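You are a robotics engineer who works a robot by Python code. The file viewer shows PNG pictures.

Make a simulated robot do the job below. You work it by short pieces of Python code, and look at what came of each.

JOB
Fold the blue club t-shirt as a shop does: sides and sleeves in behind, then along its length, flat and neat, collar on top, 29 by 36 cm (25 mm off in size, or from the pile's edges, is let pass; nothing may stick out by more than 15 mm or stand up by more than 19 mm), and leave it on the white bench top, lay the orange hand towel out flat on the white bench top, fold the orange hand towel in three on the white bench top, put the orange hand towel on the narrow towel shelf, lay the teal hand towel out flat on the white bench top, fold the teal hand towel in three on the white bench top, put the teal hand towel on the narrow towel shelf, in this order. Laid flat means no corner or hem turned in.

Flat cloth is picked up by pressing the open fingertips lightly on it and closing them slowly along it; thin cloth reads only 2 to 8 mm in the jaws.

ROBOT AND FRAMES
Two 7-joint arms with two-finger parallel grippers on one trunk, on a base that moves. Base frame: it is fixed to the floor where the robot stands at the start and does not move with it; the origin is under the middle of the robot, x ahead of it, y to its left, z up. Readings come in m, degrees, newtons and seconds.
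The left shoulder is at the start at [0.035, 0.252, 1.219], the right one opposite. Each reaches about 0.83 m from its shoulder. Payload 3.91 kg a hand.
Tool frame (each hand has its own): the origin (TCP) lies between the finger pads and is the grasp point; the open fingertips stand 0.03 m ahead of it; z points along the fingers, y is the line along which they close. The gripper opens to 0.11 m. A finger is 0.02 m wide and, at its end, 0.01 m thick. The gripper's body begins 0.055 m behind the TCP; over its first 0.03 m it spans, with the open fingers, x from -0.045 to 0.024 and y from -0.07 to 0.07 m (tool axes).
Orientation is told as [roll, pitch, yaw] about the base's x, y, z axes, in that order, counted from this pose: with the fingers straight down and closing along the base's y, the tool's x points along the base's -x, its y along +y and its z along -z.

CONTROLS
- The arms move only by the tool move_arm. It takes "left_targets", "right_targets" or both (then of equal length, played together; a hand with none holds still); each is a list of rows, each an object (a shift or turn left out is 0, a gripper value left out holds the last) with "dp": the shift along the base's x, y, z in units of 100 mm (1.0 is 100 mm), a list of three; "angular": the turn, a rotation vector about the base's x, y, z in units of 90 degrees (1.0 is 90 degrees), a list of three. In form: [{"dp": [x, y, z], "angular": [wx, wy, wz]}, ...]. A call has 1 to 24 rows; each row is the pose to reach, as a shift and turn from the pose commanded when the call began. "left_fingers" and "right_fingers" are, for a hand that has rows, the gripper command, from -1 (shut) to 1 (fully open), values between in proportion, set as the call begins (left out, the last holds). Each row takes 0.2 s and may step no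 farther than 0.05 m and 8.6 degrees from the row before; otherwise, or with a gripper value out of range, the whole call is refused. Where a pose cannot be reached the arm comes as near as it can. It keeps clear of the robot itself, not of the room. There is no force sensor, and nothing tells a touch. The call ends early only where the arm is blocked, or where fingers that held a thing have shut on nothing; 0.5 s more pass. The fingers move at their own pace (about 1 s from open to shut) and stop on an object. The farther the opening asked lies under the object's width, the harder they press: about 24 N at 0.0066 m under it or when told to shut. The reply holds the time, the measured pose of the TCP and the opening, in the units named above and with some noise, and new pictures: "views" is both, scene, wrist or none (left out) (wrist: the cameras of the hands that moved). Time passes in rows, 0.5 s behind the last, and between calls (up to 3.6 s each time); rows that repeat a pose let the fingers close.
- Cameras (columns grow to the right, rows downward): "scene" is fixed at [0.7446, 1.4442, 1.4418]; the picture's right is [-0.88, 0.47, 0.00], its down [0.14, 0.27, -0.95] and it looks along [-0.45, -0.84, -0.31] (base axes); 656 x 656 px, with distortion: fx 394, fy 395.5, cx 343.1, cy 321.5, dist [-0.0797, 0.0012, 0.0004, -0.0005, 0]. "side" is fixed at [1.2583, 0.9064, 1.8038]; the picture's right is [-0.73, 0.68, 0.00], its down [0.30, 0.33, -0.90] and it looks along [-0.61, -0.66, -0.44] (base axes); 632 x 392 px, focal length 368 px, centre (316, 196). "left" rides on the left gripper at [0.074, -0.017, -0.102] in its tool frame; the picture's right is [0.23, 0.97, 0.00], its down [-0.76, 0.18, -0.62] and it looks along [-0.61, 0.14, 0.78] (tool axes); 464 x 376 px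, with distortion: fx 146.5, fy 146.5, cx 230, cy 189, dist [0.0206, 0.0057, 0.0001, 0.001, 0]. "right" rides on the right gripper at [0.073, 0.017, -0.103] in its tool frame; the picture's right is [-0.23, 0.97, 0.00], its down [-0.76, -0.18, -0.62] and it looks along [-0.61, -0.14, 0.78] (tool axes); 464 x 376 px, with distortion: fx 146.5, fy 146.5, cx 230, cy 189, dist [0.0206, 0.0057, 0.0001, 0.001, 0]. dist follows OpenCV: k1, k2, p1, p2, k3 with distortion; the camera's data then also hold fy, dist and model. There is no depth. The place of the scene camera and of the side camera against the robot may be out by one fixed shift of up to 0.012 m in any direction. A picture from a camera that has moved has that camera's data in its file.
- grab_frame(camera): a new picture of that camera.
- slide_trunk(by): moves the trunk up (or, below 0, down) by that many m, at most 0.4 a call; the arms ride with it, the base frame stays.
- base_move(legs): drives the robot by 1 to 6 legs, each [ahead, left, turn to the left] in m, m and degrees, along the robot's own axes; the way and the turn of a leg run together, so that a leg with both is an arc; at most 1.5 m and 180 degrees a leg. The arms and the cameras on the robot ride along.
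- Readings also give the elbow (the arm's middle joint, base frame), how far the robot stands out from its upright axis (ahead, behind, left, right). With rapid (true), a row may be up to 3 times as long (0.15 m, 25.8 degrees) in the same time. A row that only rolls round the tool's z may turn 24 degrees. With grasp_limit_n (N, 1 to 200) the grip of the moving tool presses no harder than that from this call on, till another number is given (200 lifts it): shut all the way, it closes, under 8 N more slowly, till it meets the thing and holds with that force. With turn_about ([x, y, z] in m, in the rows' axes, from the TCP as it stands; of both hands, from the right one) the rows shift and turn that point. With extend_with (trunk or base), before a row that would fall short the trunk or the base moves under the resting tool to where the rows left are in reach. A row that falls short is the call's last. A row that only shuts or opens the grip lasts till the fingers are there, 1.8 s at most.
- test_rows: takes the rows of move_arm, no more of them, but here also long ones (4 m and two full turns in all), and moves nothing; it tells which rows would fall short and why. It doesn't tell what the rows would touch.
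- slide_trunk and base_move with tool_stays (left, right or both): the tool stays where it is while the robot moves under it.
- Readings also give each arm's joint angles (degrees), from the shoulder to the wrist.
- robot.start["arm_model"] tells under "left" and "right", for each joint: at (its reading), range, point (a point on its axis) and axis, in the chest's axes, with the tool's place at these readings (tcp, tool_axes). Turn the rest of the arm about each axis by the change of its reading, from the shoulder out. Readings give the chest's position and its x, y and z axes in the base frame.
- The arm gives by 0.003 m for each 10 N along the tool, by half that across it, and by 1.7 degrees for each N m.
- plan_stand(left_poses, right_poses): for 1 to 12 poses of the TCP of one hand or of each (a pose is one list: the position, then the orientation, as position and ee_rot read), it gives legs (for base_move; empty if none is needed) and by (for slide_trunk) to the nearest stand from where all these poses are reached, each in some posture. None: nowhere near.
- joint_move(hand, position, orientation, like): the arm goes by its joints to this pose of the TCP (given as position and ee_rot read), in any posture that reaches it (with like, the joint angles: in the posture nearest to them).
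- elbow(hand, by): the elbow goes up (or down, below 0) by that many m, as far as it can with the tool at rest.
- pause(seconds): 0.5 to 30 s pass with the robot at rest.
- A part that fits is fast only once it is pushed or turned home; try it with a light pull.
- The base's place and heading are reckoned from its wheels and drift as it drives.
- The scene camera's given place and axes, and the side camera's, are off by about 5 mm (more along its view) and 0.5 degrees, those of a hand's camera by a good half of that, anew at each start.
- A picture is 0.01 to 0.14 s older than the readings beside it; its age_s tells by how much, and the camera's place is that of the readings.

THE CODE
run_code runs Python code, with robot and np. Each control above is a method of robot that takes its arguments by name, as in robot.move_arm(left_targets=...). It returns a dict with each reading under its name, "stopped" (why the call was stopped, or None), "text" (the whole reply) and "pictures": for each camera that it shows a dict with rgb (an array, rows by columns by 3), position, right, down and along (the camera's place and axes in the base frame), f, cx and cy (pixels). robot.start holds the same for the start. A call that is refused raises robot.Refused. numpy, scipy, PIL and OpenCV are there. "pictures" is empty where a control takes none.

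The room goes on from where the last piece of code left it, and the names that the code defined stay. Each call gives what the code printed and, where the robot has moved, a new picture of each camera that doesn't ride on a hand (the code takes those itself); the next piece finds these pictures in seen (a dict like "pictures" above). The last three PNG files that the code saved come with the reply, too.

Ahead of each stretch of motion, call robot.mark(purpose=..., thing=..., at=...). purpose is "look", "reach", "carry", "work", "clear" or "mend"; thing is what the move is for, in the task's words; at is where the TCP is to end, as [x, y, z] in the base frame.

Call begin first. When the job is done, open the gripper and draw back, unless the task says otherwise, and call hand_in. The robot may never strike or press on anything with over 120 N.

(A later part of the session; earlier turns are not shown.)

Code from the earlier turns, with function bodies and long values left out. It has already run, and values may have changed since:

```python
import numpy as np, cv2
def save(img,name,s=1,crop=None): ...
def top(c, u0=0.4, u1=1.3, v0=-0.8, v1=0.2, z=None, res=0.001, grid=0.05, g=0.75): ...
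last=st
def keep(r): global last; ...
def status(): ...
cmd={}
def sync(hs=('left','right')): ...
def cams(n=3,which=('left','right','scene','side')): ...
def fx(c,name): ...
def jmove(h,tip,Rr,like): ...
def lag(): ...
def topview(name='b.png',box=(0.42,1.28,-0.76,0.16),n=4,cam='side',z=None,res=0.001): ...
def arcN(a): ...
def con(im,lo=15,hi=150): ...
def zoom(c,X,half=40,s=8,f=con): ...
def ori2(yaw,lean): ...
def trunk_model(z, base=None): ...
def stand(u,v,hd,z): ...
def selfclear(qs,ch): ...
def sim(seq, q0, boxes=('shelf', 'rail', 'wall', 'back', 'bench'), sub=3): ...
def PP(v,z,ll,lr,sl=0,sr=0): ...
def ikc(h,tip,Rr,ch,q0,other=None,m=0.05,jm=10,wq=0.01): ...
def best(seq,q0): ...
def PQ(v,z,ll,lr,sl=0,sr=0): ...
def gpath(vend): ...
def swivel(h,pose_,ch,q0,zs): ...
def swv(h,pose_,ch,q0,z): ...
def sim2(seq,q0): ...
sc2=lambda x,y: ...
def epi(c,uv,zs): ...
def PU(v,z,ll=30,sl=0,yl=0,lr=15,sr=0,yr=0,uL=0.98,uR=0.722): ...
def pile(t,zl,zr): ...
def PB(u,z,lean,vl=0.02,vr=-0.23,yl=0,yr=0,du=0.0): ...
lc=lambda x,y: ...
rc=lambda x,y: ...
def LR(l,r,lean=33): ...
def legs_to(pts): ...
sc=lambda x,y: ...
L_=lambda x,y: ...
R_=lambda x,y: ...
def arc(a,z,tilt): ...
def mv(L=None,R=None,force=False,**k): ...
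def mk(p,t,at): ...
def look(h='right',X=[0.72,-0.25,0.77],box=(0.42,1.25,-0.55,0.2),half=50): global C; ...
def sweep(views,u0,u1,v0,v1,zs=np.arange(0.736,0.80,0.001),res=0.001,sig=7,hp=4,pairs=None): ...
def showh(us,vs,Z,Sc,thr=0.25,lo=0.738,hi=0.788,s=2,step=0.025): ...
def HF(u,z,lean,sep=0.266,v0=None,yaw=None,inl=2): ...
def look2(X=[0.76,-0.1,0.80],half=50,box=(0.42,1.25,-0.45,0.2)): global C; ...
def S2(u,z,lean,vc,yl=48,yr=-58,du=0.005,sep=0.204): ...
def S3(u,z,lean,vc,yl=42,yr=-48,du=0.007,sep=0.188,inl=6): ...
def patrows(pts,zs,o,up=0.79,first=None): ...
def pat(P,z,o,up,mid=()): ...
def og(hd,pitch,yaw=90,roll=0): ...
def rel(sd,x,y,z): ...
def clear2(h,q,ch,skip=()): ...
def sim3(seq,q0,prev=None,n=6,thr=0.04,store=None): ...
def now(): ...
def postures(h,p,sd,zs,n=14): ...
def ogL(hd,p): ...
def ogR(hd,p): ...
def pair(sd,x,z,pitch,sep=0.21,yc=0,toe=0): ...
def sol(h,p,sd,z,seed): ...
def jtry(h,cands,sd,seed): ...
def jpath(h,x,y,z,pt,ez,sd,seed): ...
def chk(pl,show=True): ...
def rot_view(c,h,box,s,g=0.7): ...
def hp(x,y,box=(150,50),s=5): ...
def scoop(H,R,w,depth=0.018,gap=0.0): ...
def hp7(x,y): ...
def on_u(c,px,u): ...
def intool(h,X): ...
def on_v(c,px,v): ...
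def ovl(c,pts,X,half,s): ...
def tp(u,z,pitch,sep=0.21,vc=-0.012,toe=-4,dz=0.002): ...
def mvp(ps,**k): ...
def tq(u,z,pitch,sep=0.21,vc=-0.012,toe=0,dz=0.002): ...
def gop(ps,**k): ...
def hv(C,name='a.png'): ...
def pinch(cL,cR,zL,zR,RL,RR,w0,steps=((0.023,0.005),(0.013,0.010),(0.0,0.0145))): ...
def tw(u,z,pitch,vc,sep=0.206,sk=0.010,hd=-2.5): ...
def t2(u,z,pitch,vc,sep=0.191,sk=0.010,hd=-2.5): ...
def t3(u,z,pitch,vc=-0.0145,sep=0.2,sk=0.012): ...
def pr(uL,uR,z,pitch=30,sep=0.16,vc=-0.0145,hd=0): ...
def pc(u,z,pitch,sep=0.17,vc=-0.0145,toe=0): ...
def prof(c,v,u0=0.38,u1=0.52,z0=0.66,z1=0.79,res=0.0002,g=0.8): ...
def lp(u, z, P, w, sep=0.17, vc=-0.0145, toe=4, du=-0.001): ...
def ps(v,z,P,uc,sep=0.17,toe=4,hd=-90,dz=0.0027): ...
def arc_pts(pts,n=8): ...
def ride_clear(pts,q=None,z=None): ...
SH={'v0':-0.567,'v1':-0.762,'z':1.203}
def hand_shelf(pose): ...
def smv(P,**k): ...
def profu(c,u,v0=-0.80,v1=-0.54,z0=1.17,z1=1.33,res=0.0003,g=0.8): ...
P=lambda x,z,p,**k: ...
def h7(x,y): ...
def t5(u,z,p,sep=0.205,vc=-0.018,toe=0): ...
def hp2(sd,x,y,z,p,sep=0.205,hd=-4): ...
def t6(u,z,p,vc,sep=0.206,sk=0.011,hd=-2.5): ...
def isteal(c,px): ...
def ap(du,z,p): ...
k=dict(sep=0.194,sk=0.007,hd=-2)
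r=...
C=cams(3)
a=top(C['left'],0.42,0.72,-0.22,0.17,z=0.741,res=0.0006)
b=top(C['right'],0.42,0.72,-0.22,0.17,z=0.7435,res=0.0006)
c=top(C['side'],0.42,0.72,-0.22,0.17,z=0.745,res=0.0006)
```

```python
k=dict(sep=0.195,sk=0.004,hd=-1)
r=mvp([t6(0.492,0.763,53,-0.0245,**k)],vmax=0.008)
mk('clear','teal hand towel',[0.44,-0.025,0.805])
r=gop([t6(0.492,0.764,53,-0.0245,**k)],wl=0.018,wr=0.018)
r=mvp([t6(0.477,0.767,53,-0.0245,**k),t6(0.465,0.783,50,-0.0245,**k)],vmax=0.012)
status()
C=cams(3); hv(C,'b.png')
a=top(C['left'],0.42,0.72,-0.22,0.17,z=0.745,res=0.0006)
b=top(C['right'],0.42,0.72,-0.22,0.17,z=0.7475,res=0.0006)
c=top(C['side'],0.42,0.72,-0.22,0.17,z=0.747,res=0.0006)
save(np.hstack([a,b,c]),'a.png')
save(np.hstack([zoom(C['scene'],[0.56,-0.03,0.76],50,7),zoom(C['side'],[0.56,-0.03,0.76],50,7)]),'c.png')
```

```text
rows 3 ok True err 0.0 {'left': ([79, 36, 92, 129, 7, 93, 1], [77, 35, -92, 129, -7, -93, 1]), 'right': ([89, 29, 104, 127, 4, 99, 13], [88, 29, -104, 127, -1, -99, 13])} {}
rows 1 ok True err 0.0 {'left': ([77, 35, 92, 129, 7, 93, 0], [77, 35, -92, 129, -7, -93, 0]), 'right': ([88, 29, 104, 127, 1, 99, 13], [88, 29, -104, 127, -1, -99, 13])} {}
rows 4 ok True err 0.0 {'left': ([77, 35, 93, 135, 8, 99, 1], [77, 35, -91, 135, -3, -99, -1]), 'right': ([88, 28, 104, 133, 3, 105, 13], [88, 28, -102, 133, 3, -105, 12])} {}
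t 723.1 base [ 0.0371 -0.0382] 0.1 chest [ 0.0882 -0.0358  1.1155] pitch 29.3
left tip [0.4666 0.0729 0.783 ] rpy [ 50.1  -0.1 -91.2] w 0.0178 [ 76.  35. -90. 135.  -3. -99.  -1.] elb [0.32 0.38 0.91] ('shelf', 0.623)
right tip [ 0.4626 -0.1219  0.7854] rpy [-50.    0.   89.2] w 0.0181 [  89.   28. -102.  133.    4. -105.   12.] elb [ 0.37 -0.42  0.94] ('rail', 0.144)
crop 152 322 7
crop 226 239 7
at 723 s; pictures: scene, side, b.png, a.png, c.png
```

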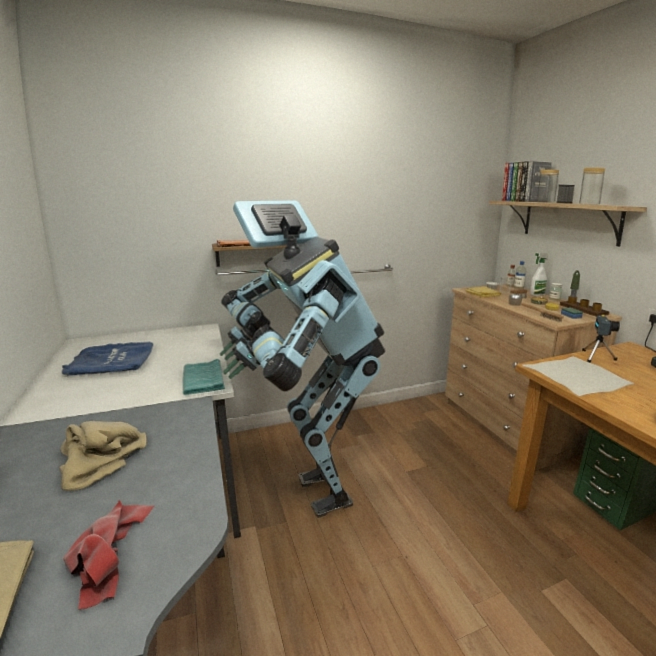

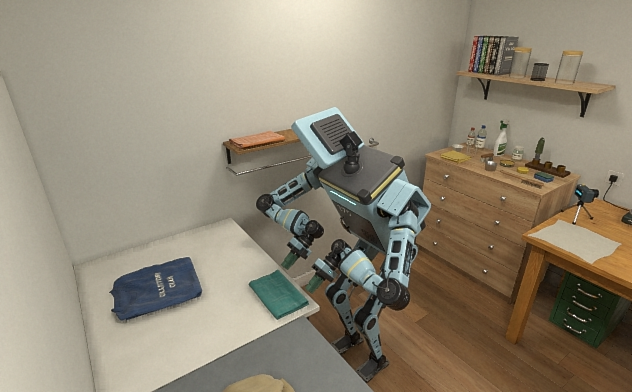

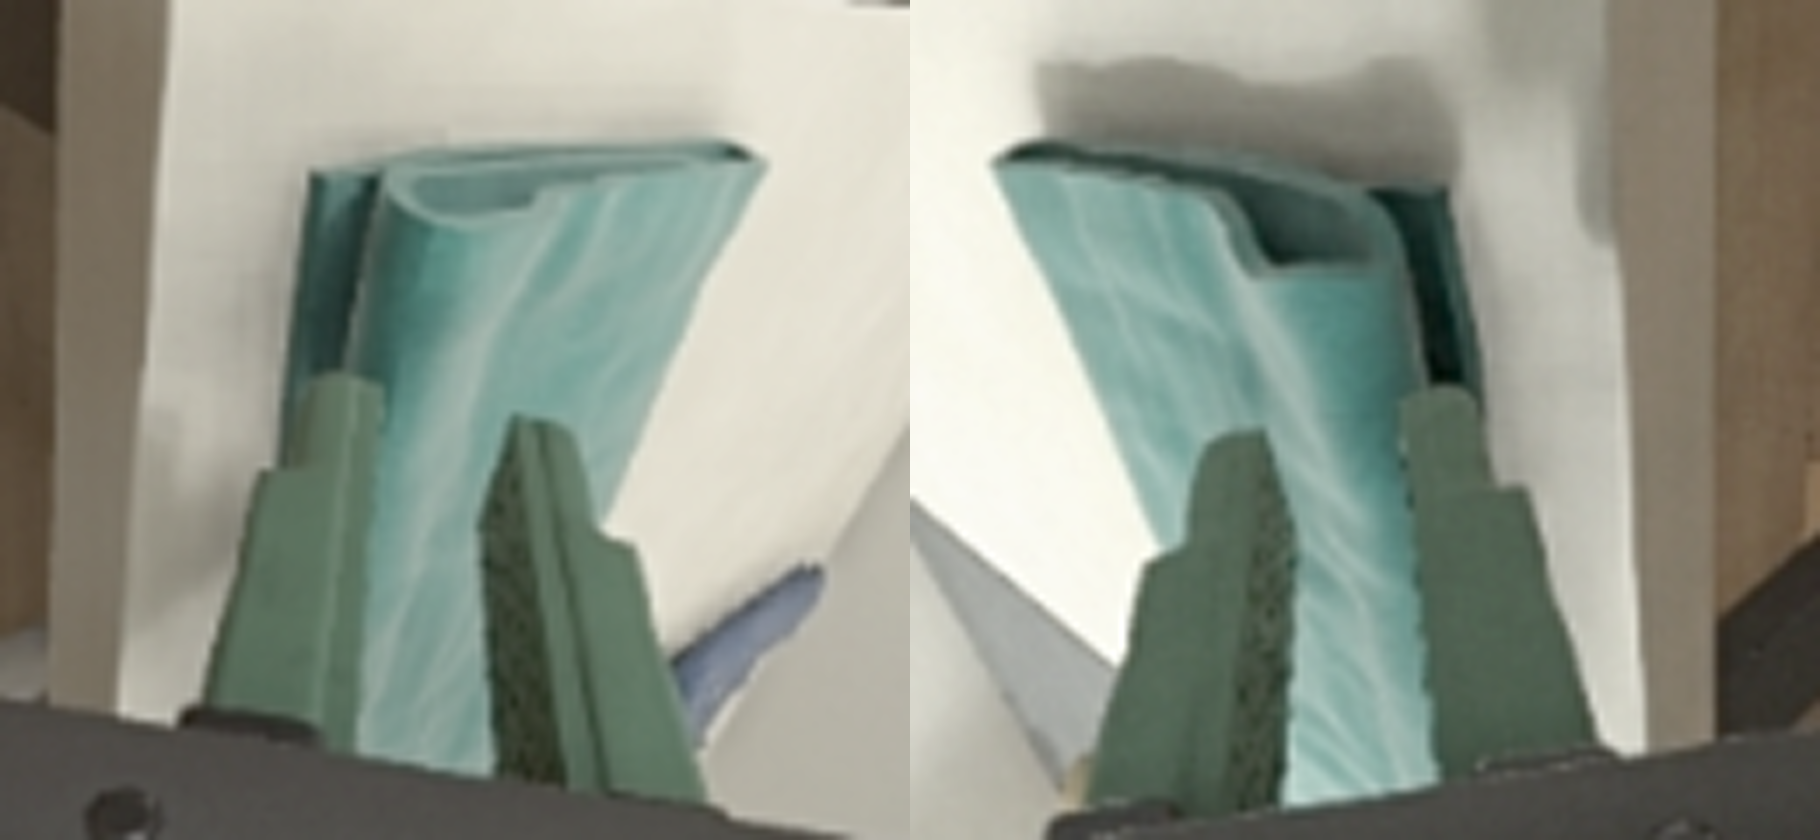

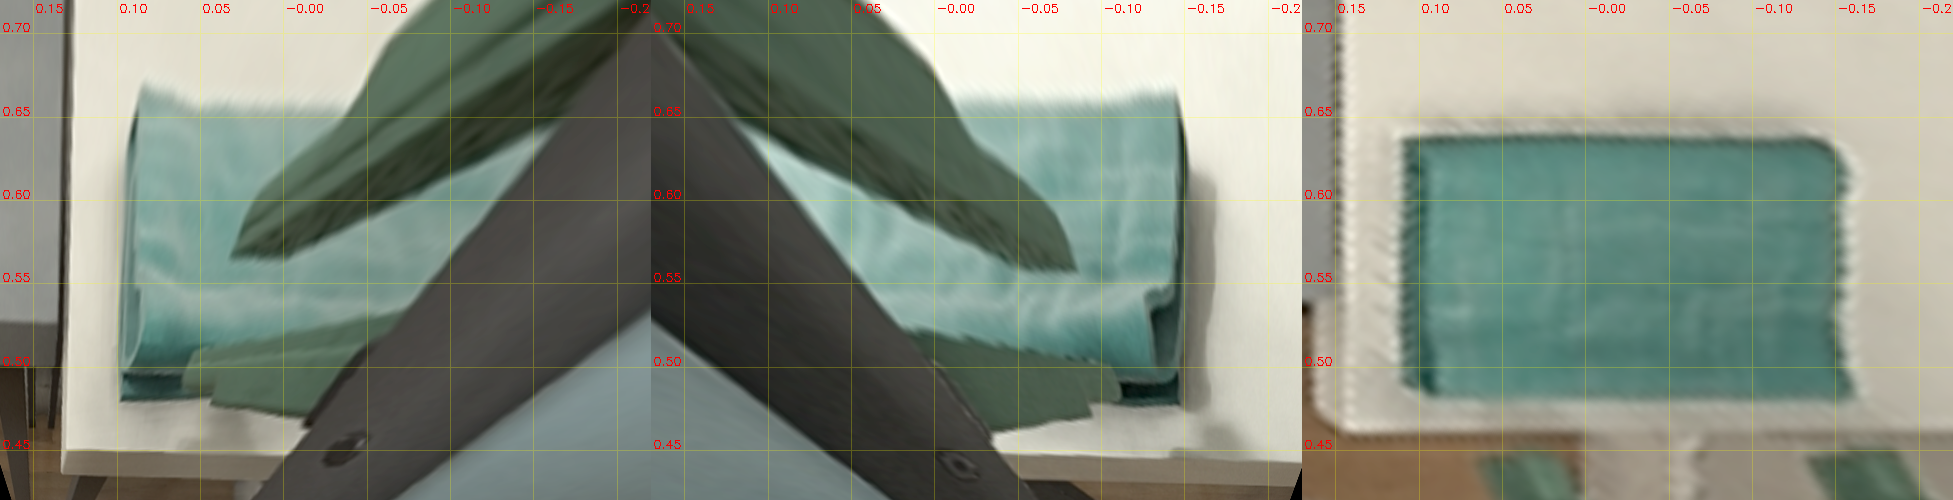

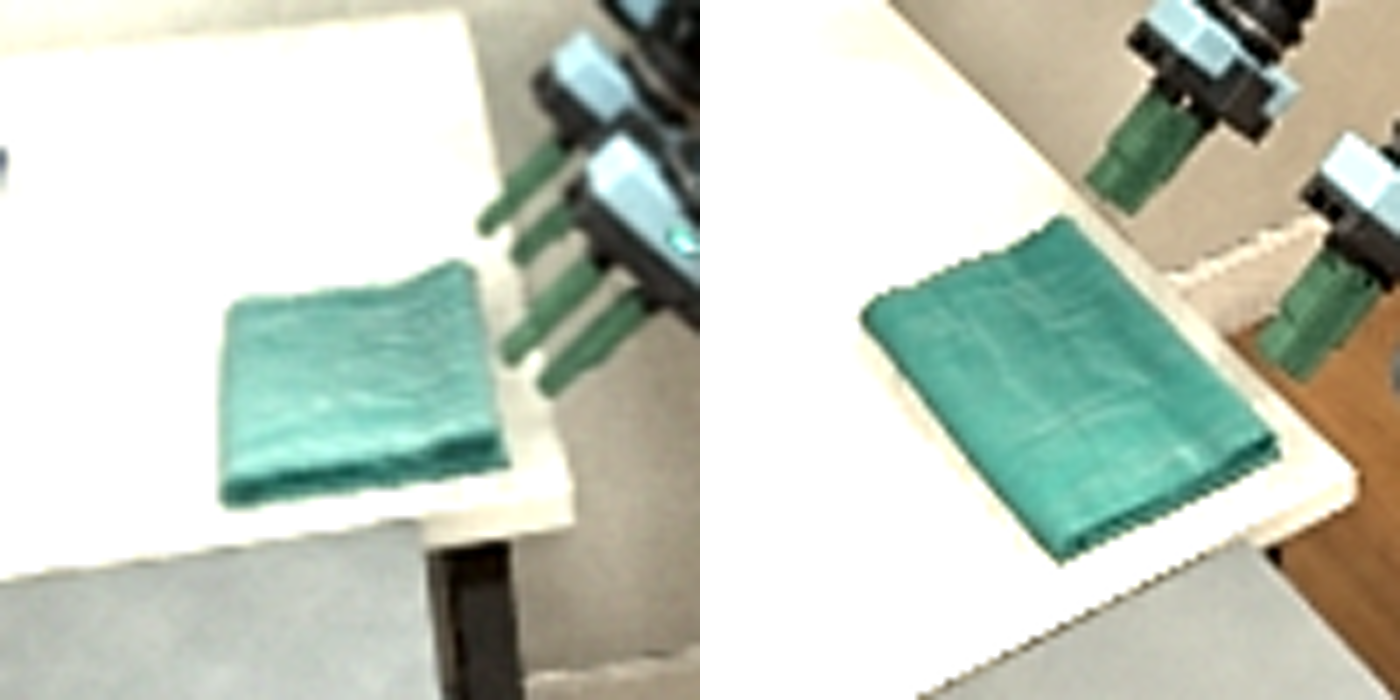

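```python
mk('work','teal hand towel',[0.49,-0.025,0.78])
k=dict(vc=-0.026,sep=0.204,sk=0.003)
r=mvp([t3(0.495,0.793,43,**k),t3(0.512,0.783,40,**k),t3(0.510,0.7535,40,**k)],vmax=0.012,wl=0,wr=0); lag()
r=mvp([t3(0.512,0.775,39,**k),t3(0.535,0.785,33,vc=-0.026,sep=0.17,sk=0.003)],vmax=0.018)
status()
C=cams(3)
a=top(C['left'],0.42,0.72,-0.22,0.17,z=0.745,res=0.0006)
b=top(C['right'],0.42,0.72,-0.22,0.17,z=0.7475,res=0.0006)
c=top(C['side'],0.42,0.72,-0.22,0.17,z=0.747,res=0.0006)
save(np.hstack([a,b,c]),'a.png')
save(np.hstack([zoom(C['scene'],[0.56,-0.03,0.76],50,7),zoom(C['side'],[0.56,-0.03,0.76],50,7)]),'c.png')
```

```text
rows 11 ok True err 0.0 {'left': ([82, 36, 89, 135, 17, 99, 8], [79, 36, -84, 125, 13, -88, -7]), 'right': ([92, 31, 101, 133, 21, 104, 12], [89, 30, -95, 123, 18, -93, 7])} {}
l cmd [0.5115 0.076  0.7535] meas [0.511  0.0762 0.7548] w 0.0000 | r cmd [ 0.5085 -0.128   0.7563] meas [ 0.5087 -0.1281  0.7575] w 0.0000
rows 4 ok True err 0.0 {'left': ([85, 36, 83, 126, 29, 92, 12], [85, 31, -78, 120, 29, -91, -12]), 'right': ([93, 31, 93, 124, 32, 95, 6], [93, 27, -87, 118, 32, -93, 0])} {}
t 727.7 base [ 0.0371 -0.0382] 0.1 chest [ 0.0881 -0.0358  1.1157] pitch 29.3
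left tip [0.5362 0.0587 0.7854] rpy [ 32.9  -0.1 -92.5] w 0.0 [ 85.  31. -78. 120.  29. -92. -12.] elb [0.35 0.37 0.94] ('shelf', 0.596)
right tip [ 0.5342 -0.1111  0.7885] rpy [-33.1  -0.3  87.5] w 0.0 [ 94.  28. -88. 118.  32. -93.   1.] elb [ 0.39 -0.41  0.97] ('rail', 0.149)
crop 152 322 7
crop 226 239 7
at 728 s; pictures: scene, side, a.png, c.png
```

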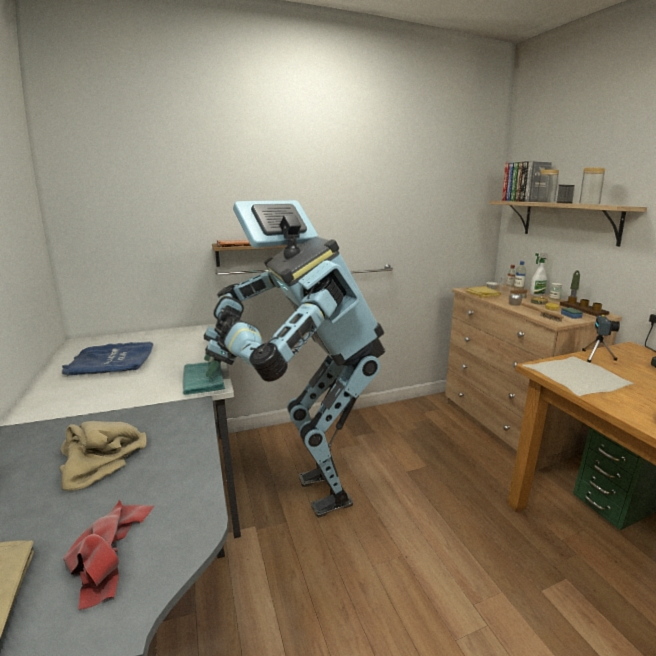

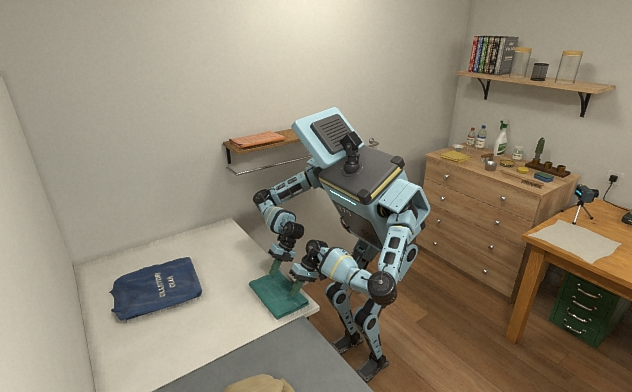

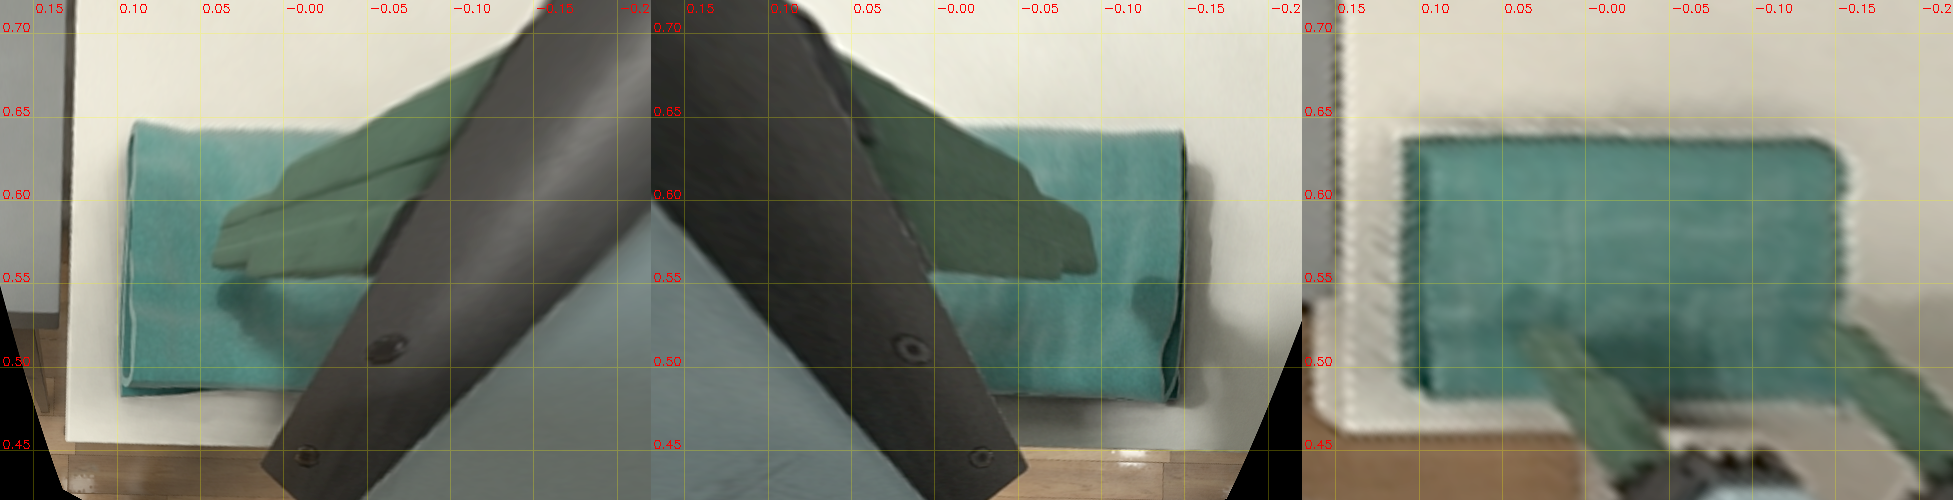

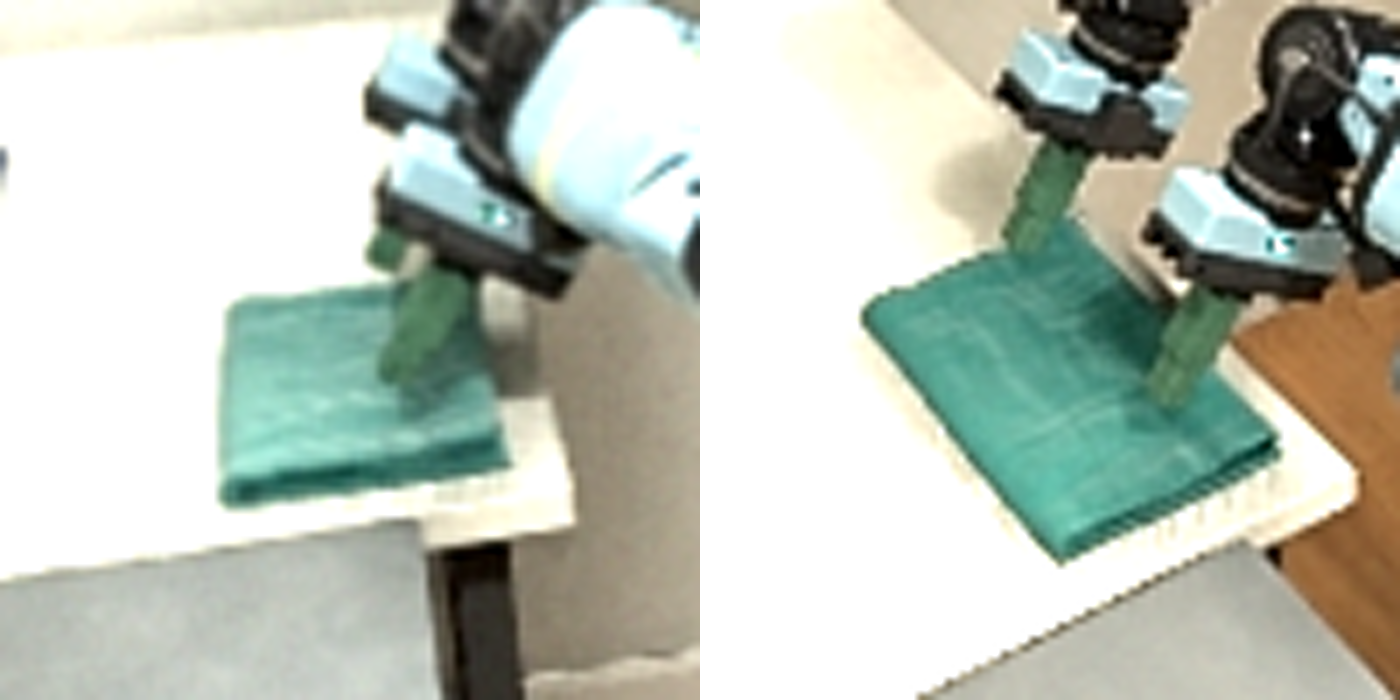

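```python
mk('reach','teal hand towel',[0.42,-0.024,0.752])
VT=-0.024
r=mvp([pr(0.549,0.546,0.772,vc=VT,hd=-0.5),pr(0.551,0.548,0.7515,vc=VT,hd=-0.5)],vmax=0.012); lag()
r=keep(robot.base_move(legs=[[-0.061,0,0]])); print(r['stopped']); sync(); status()
C=cams(3)
a=top(C['left'],0.36,0.66,-0.22,0.17,z=0.741,res=0.0006)
b=top(C['right'],0.36,0.66,-0.22,0.17,z=0.7435,res=0.0006)
c=top(C['side'],0.36,0.66,-0.22,0.17,z=0.747,res=0.0006)
save(np.hstack([a,b,c]),'a.png')
save(np.hstack([zoom(C['scene'],[0.48,-0.03,0.75],50,7),zoom(C['side'],[0.48,-0.03,0.75],50,7)]),'c.png')
```

```text
rows 4 ok True err 0.0 {'left': ([85, 30, 79, 117, 31, 91, 13], [83, 29, -79, 112, 29, -88, -13]), 'right': ([94, 27, 89, 116, 36, 91, 3], [92, 26, -89, 111, 34, -87, -3])} {}
l cmd [0.551  0.056  0.7515] meas [0.5506 0.056  0.7527] w 0.0000 | r cmd [ 0.548  -0.104   0.7542] meas [ 0.5479 -0.1043  0.7558] w 0.0000
None
t 733.2 base [-0.023  -0.0317] -0.1 chest [ 0.0279 -0.0357  1.116 ] pitch 29.3
left tip [0.4909 0.0562 0.7527] rpy [ 30.1   0.1 -90.6] w 0.0 [ 83.  29. -78. 112.  29. -88. -13.] elb [0.29 0.35 0.93] ('shelf', 0.598)
right tip [ 0.4889 -0.104   0.7559] rpy [-30.5   0.   89.6] w 0.0 [ 92.  26. -88. 111.  33. -87.  -3.] elb [ 0.33 -0.41  0.96] ('rail', 0.156)
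crop 172 322 7
crop 242 233 7
at 733 s; pictures: scene, side, a.png, c.png
```

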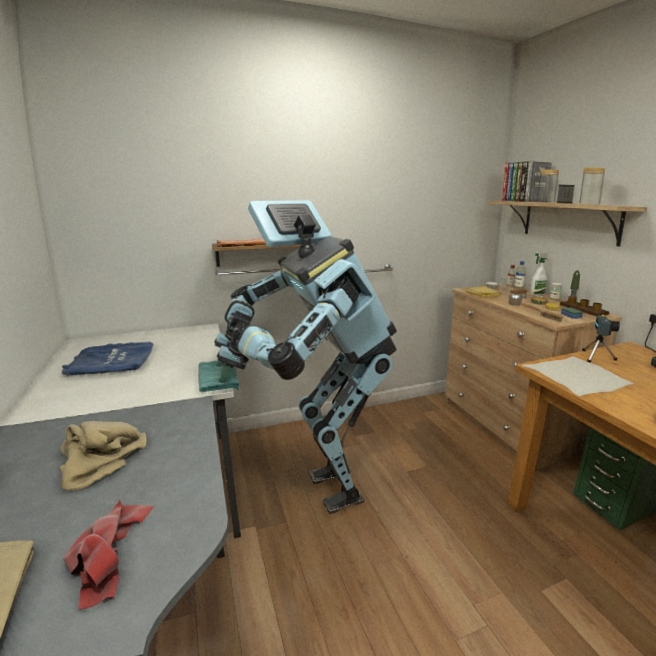

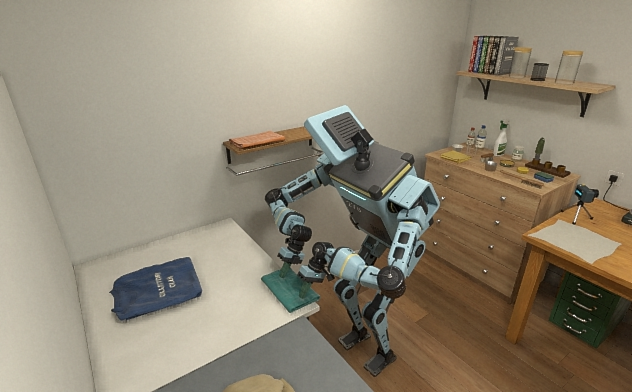

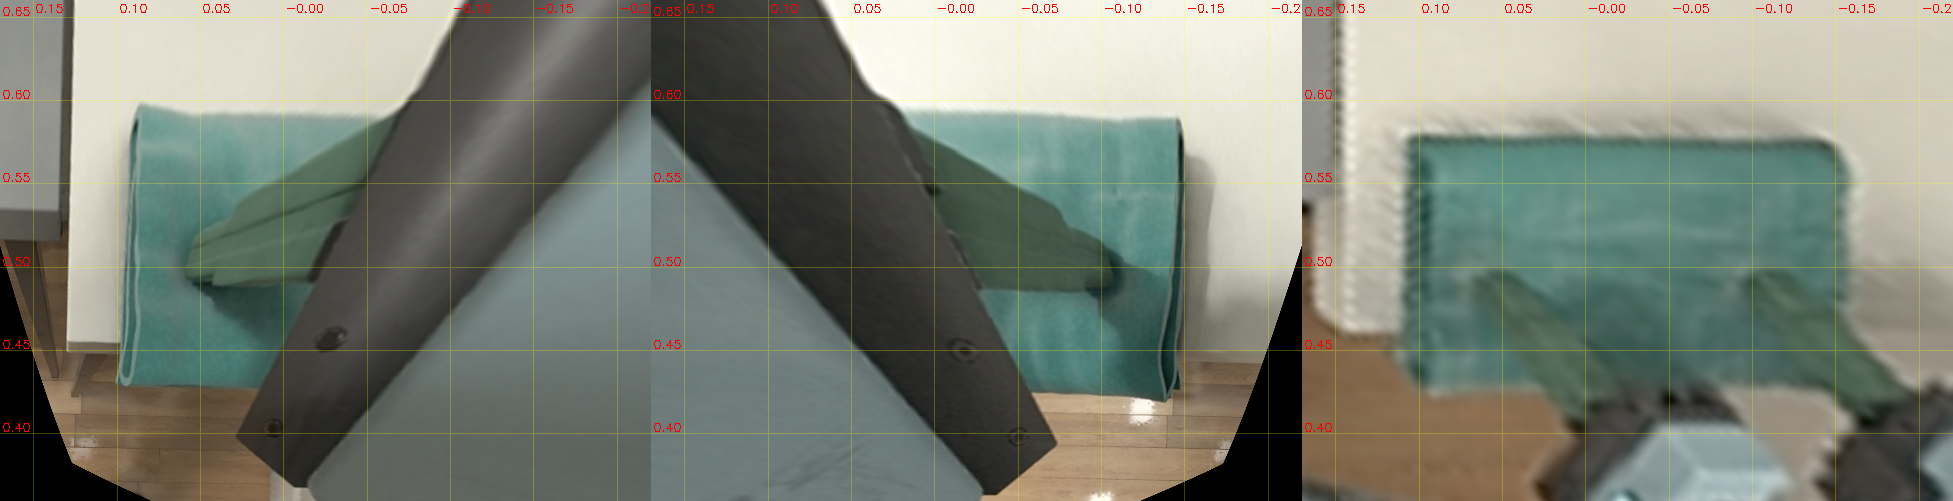

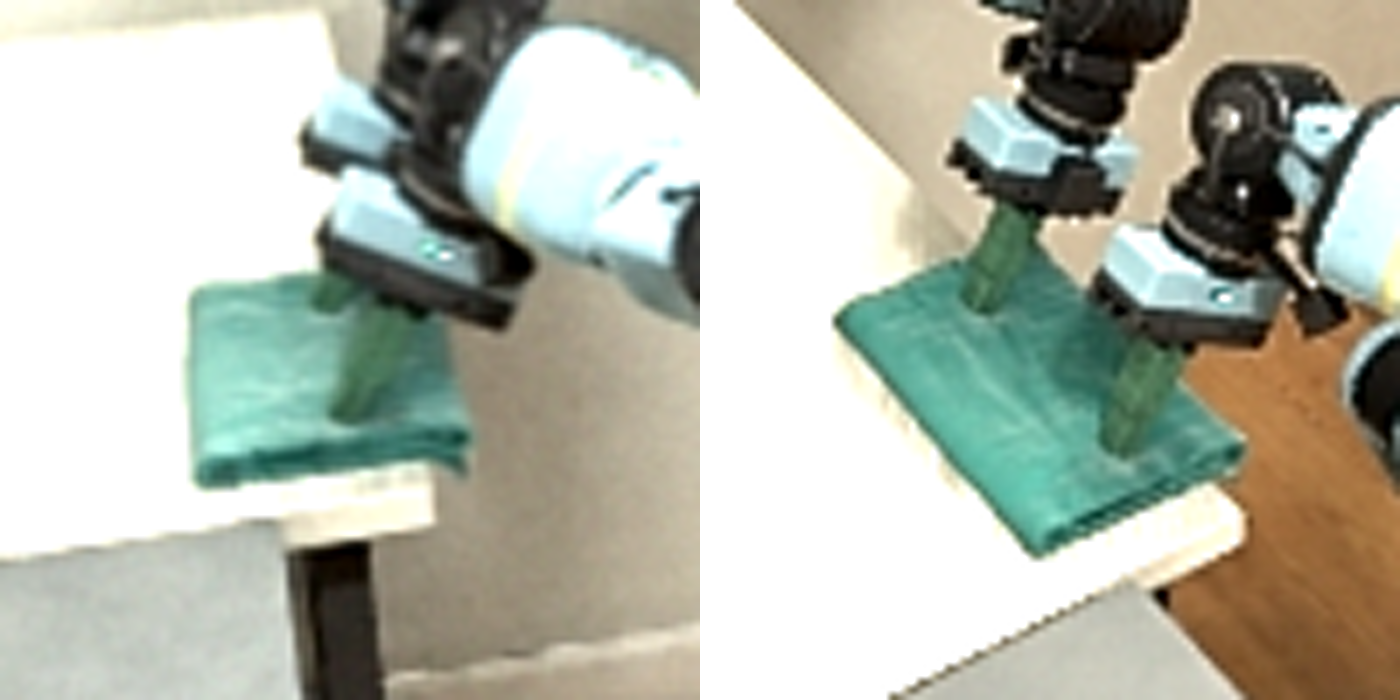

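```python
import inspect
status()
print(SH)
```

```text
t 733.2 base [-0.023  -0.0317] -0.1 chest [ 0.0279 -0.0357  1.116 ] pitch 29.3
left tip [0.4909 0.0562 0.7527] rpy [ 30.1   0.1 -90.6] w 0.0 [ 83.  29. -78. 112.  29. -88. -13.] elb [0.29 0.35 0.93] ('shelf', 0.598)
right tip [ 0.4889 -0.104   0.7559] rpy [-30.5   0.   89.6] w 0.0 [ 92.  26. -88. 111.  33. -87.  -3.] elb [ 0.33 -0.41  0.96] ('rail', 0.156)
{'v0': -0.567, 'v1': -0.762, 'z': 1.203}
at 733 s; pictures: none, as the robot has not moved
```

```python
C=cams(3)
a=top(C['left'],0.38,0.62,-0.22,0.18,z=0.748,res=0.0005,grid=0.02)
b=top(C['right'],0.38,0.62,-0.22,0.18,z=0.751,res=0.0005,grid=0.02)
save(np.vstack([a,b]),'q1.png')
save(np.hstack([C['left']['rgb'],C['right']['rgb']]),'q2.png',s=1.6)
save(C['side']['rgb'],'q3.png',s=2)
```

```text
at 733 s; pictures: q1.png, q2.png, q3.png
```

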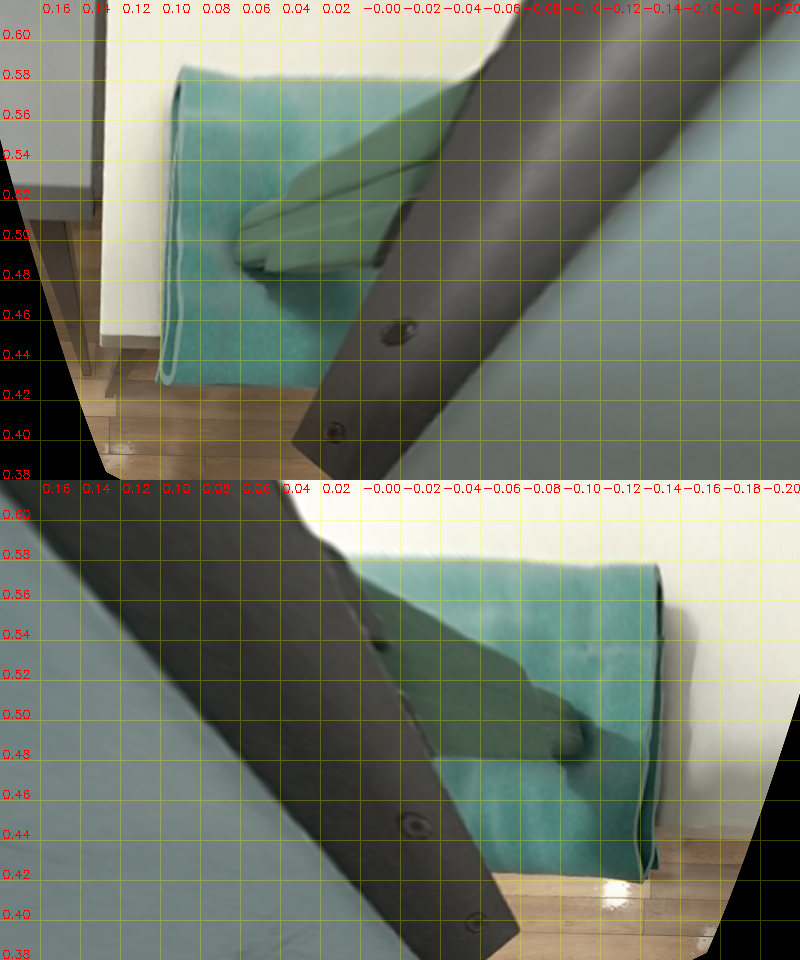

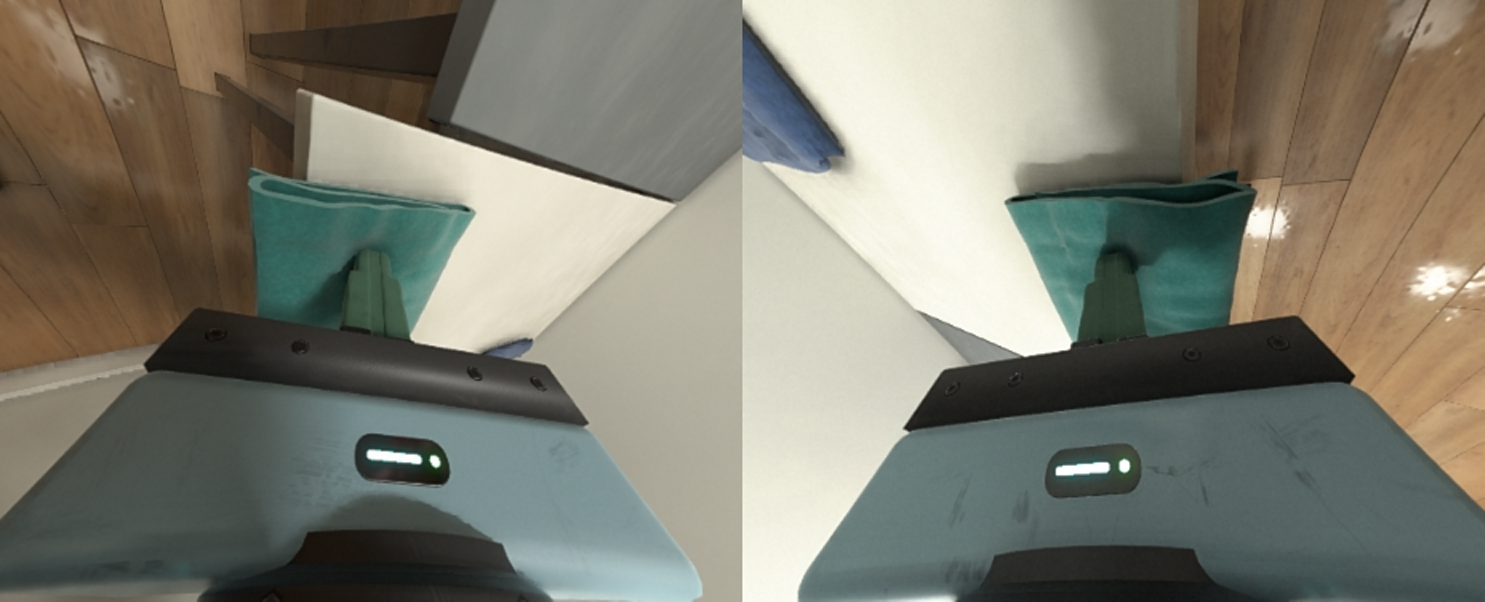

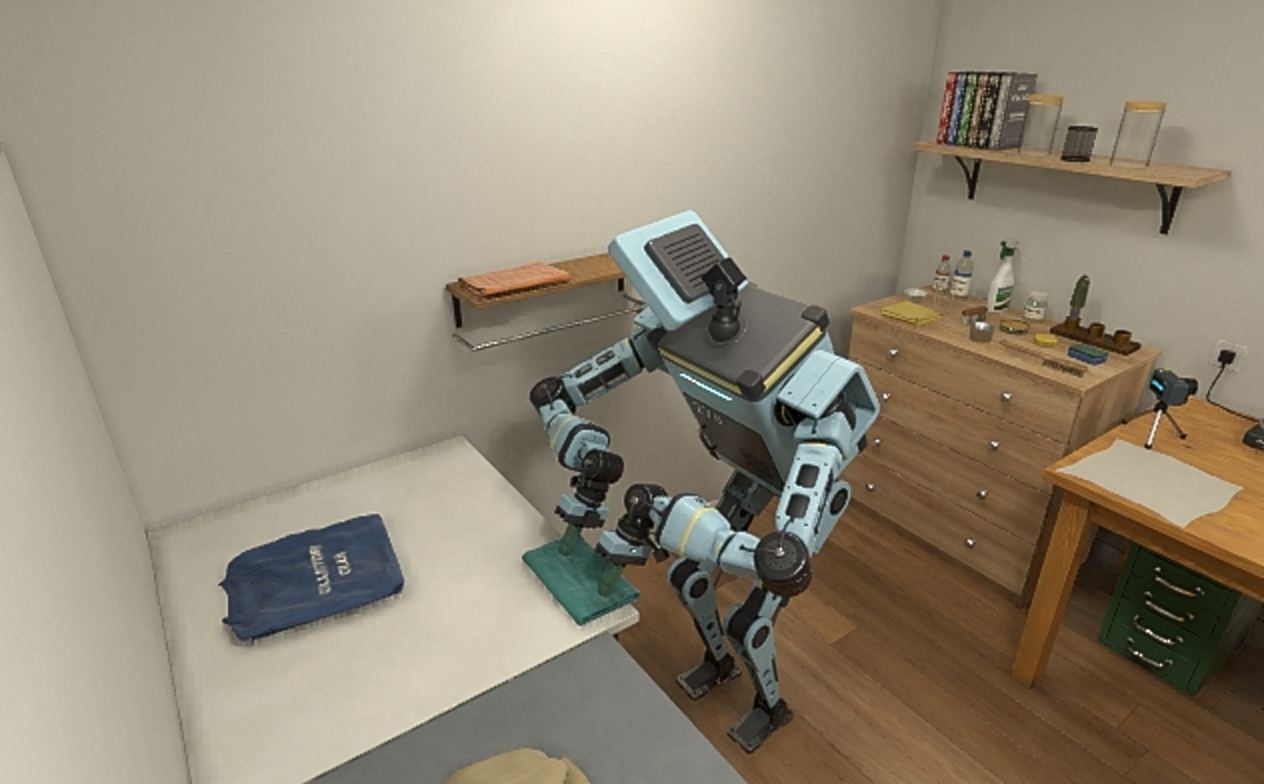

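```python
print(VT, cmd['left'][0], cmd['right'][0])
mk('work','teal hand towel',[0.485,0.056,0.78])
r=gop([pr(0.488,0.486,0.7527,vc=VT),pr(0.485,0.483,0.7527,vc=VT),pr(0.485,0.483,0.7527,vc=VT),pr(0.485,0.483,0.763,vc=VT),pr(0.483,0.481,0.783,pitch=36,vc=VT)])
mk('reach','teal hand towel',[0.411,0.06,0.735])
r=mvp([pc(0.452,0.81,47,vc=VT,toe=2),pc(0.416,0.80,61,vc=VT,toe=4),pc(0.405,0.767,70,vc=VT,toe=5),pc(0.408,0.728,75,vc=VT,toe=5)],vmax=0.025,wl=0.08,wr=0.08)
status()
C=cams(3)
save(np.hstack([C['left']['rgb'],C['right']['rgb']]),'q1.png',s=1.6)
save(np.hstack([prof(C['left'],0.098),prof(C['right'],-0.148)]),'q2.png')
```

```text
-0.024 [0.4759 0.0563 0.7787] [ 0.4737 -0.1039  0.7817]
rows 5 ok True err 0.0 {'left': ([84, 30, 79, 119, 30, 92, 12], [84, 30, -79, 119, 24, -92, -9]), 'right': ([93, 27, 89, 118, 34, 91, 4], [93, 27, -89, 118, 28, -91, 0])} {}
rows 9 ok True err 0.0 {'left': ([84, 35, 107, 135, 44, 97, 13], [70, 33, -107, 118, -44, -91, 13]), 'right': ([93, 29, 119, 133, 35, 103, 20], [81, 25, -119, 117, -35, -100, 20])} {}
t 737.0 base [-0.023  -0.0317] -0.1 chest [ 0.0286 -0.0354  1.116 ] pitch 29.3
left tip [0.4079 0.0608 0.7275] rpy [ 74.9   0.2 -94.9] w 0.0795 [  70.   32. -107.  118.  -44.  -91.   13.] elb [0.23 0.37 0.88] ('rail', 0.656)
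right tip [ 0.4085 -0.1086  0.7302] rpy [-75.2   0.1  95.1] w 0.0795 [  78.   26. -116.  117.  -38.  -99.   18.] elb [ 0.27 -0.41  0.89] ('rail', 0.156)
at 737 s; pictures: scene, side, q1.png, q2.png
```

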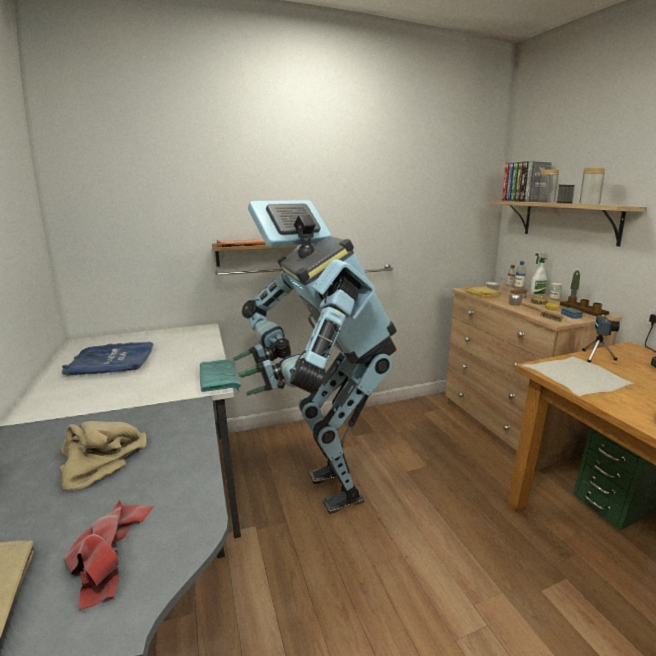

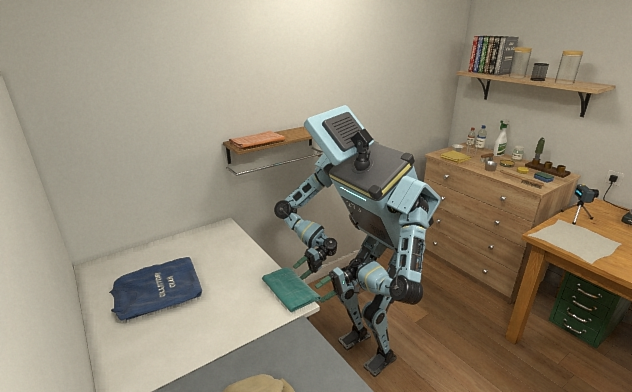

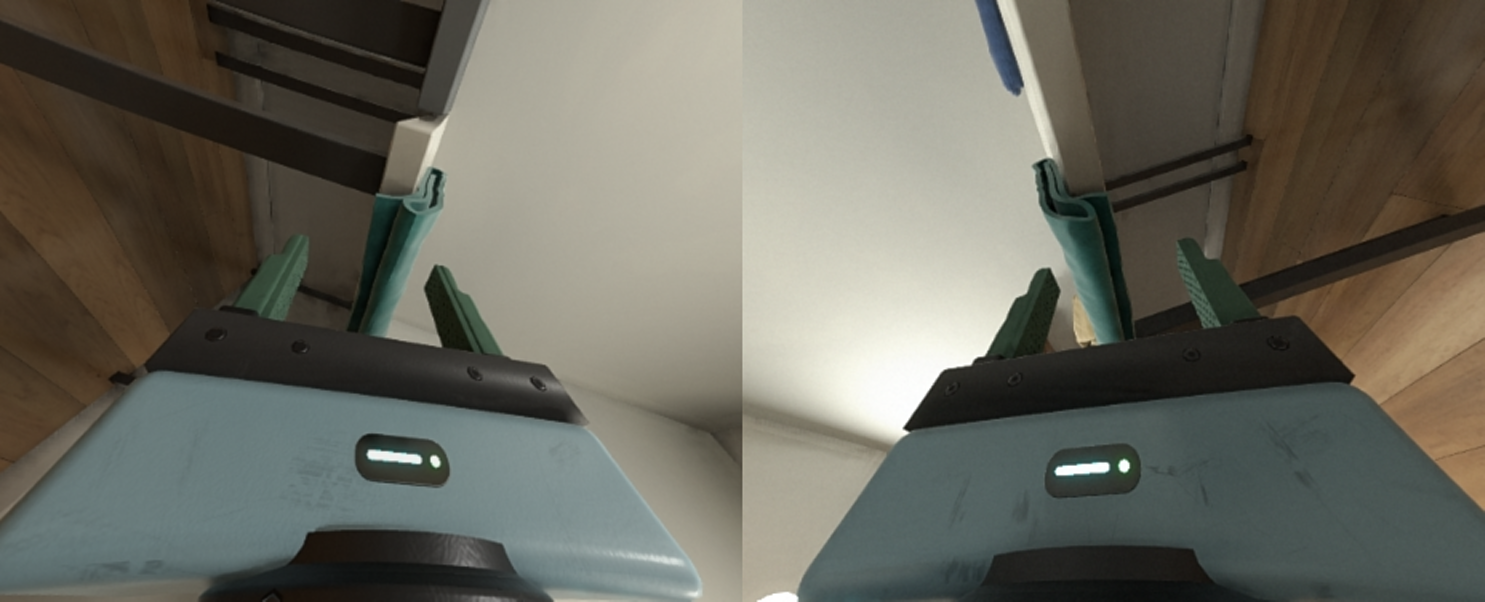

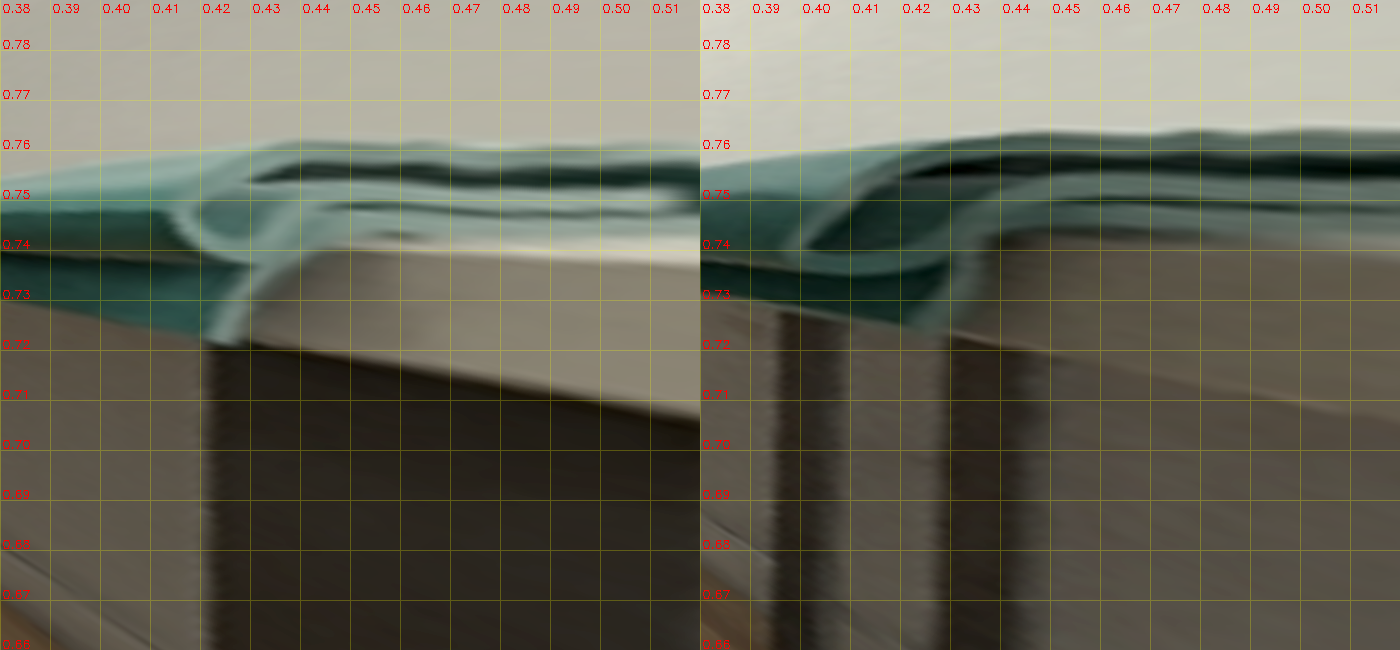

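```python
def lq(u,z,P,w=0.08): return lp(u,z,P,w,vc=VT,du=-0.003)
mk('reach','teal hand towel',[0.416,0.06,0.77])
r=gop([lq(0.415,0.695,80),lq(0.436,0.701,85),lq(0.448,0.706,88),lq(0.450,0.712,88),lq(0.449,0.717,88),lq(0.445,0.722,88),lq(0.442,0.728,88)])
status()
C=cams(3,('left','right'))
save(np.hstack([C['left']['rgb'],C['right']['rgb']]),'q1.png',s=1.6)
save(np.hstack([prof(C['left'],0.096),prof(C['right'],-0.145)]),'q2.png')
save(np.hstack([prof(C['left'],0.061,u0=0.36,u1=0.50),prof(C['right'],-0.109,u0=0.36,u1=0.50)]),'q3.png')
```

```text
rows 7 ok True err 0.0 {'left': ([72, 31, 108, 115, 54, 92, 19], [72, 31, -107, 114, -53, -92, 16]), 'right': ([81, 25, 117, 114, 47, 101, 23], [81, 25, -117, 113, -46, -101, 20])} {}
t 738.9 base [-0.023  -0.0317] -0.1 chest [ 0.0286 -0.0355  1.1154] pitch 29.4
left tip [0.4437 0.0607 0.7679] rpy [ 88.1  -0.1 -93.9] w 0.0795 [  72.   31. -107.  114.  -53.  -92.   16.] elb [0.24 0.37 0.88] ('rail', 0.654)
right tip [ 0.4401 -0.1088  0.7706] rpy [-87.8  -0.1  94. ] w 0.0795 [  78.   26. -113.  113.  -48.  -99.   17.] elb [ 0.27 -0.41  0.89] ('rail', 0.156)
at 739 s; pictures: scene, side, q1.png, q2.png, q3.png
```

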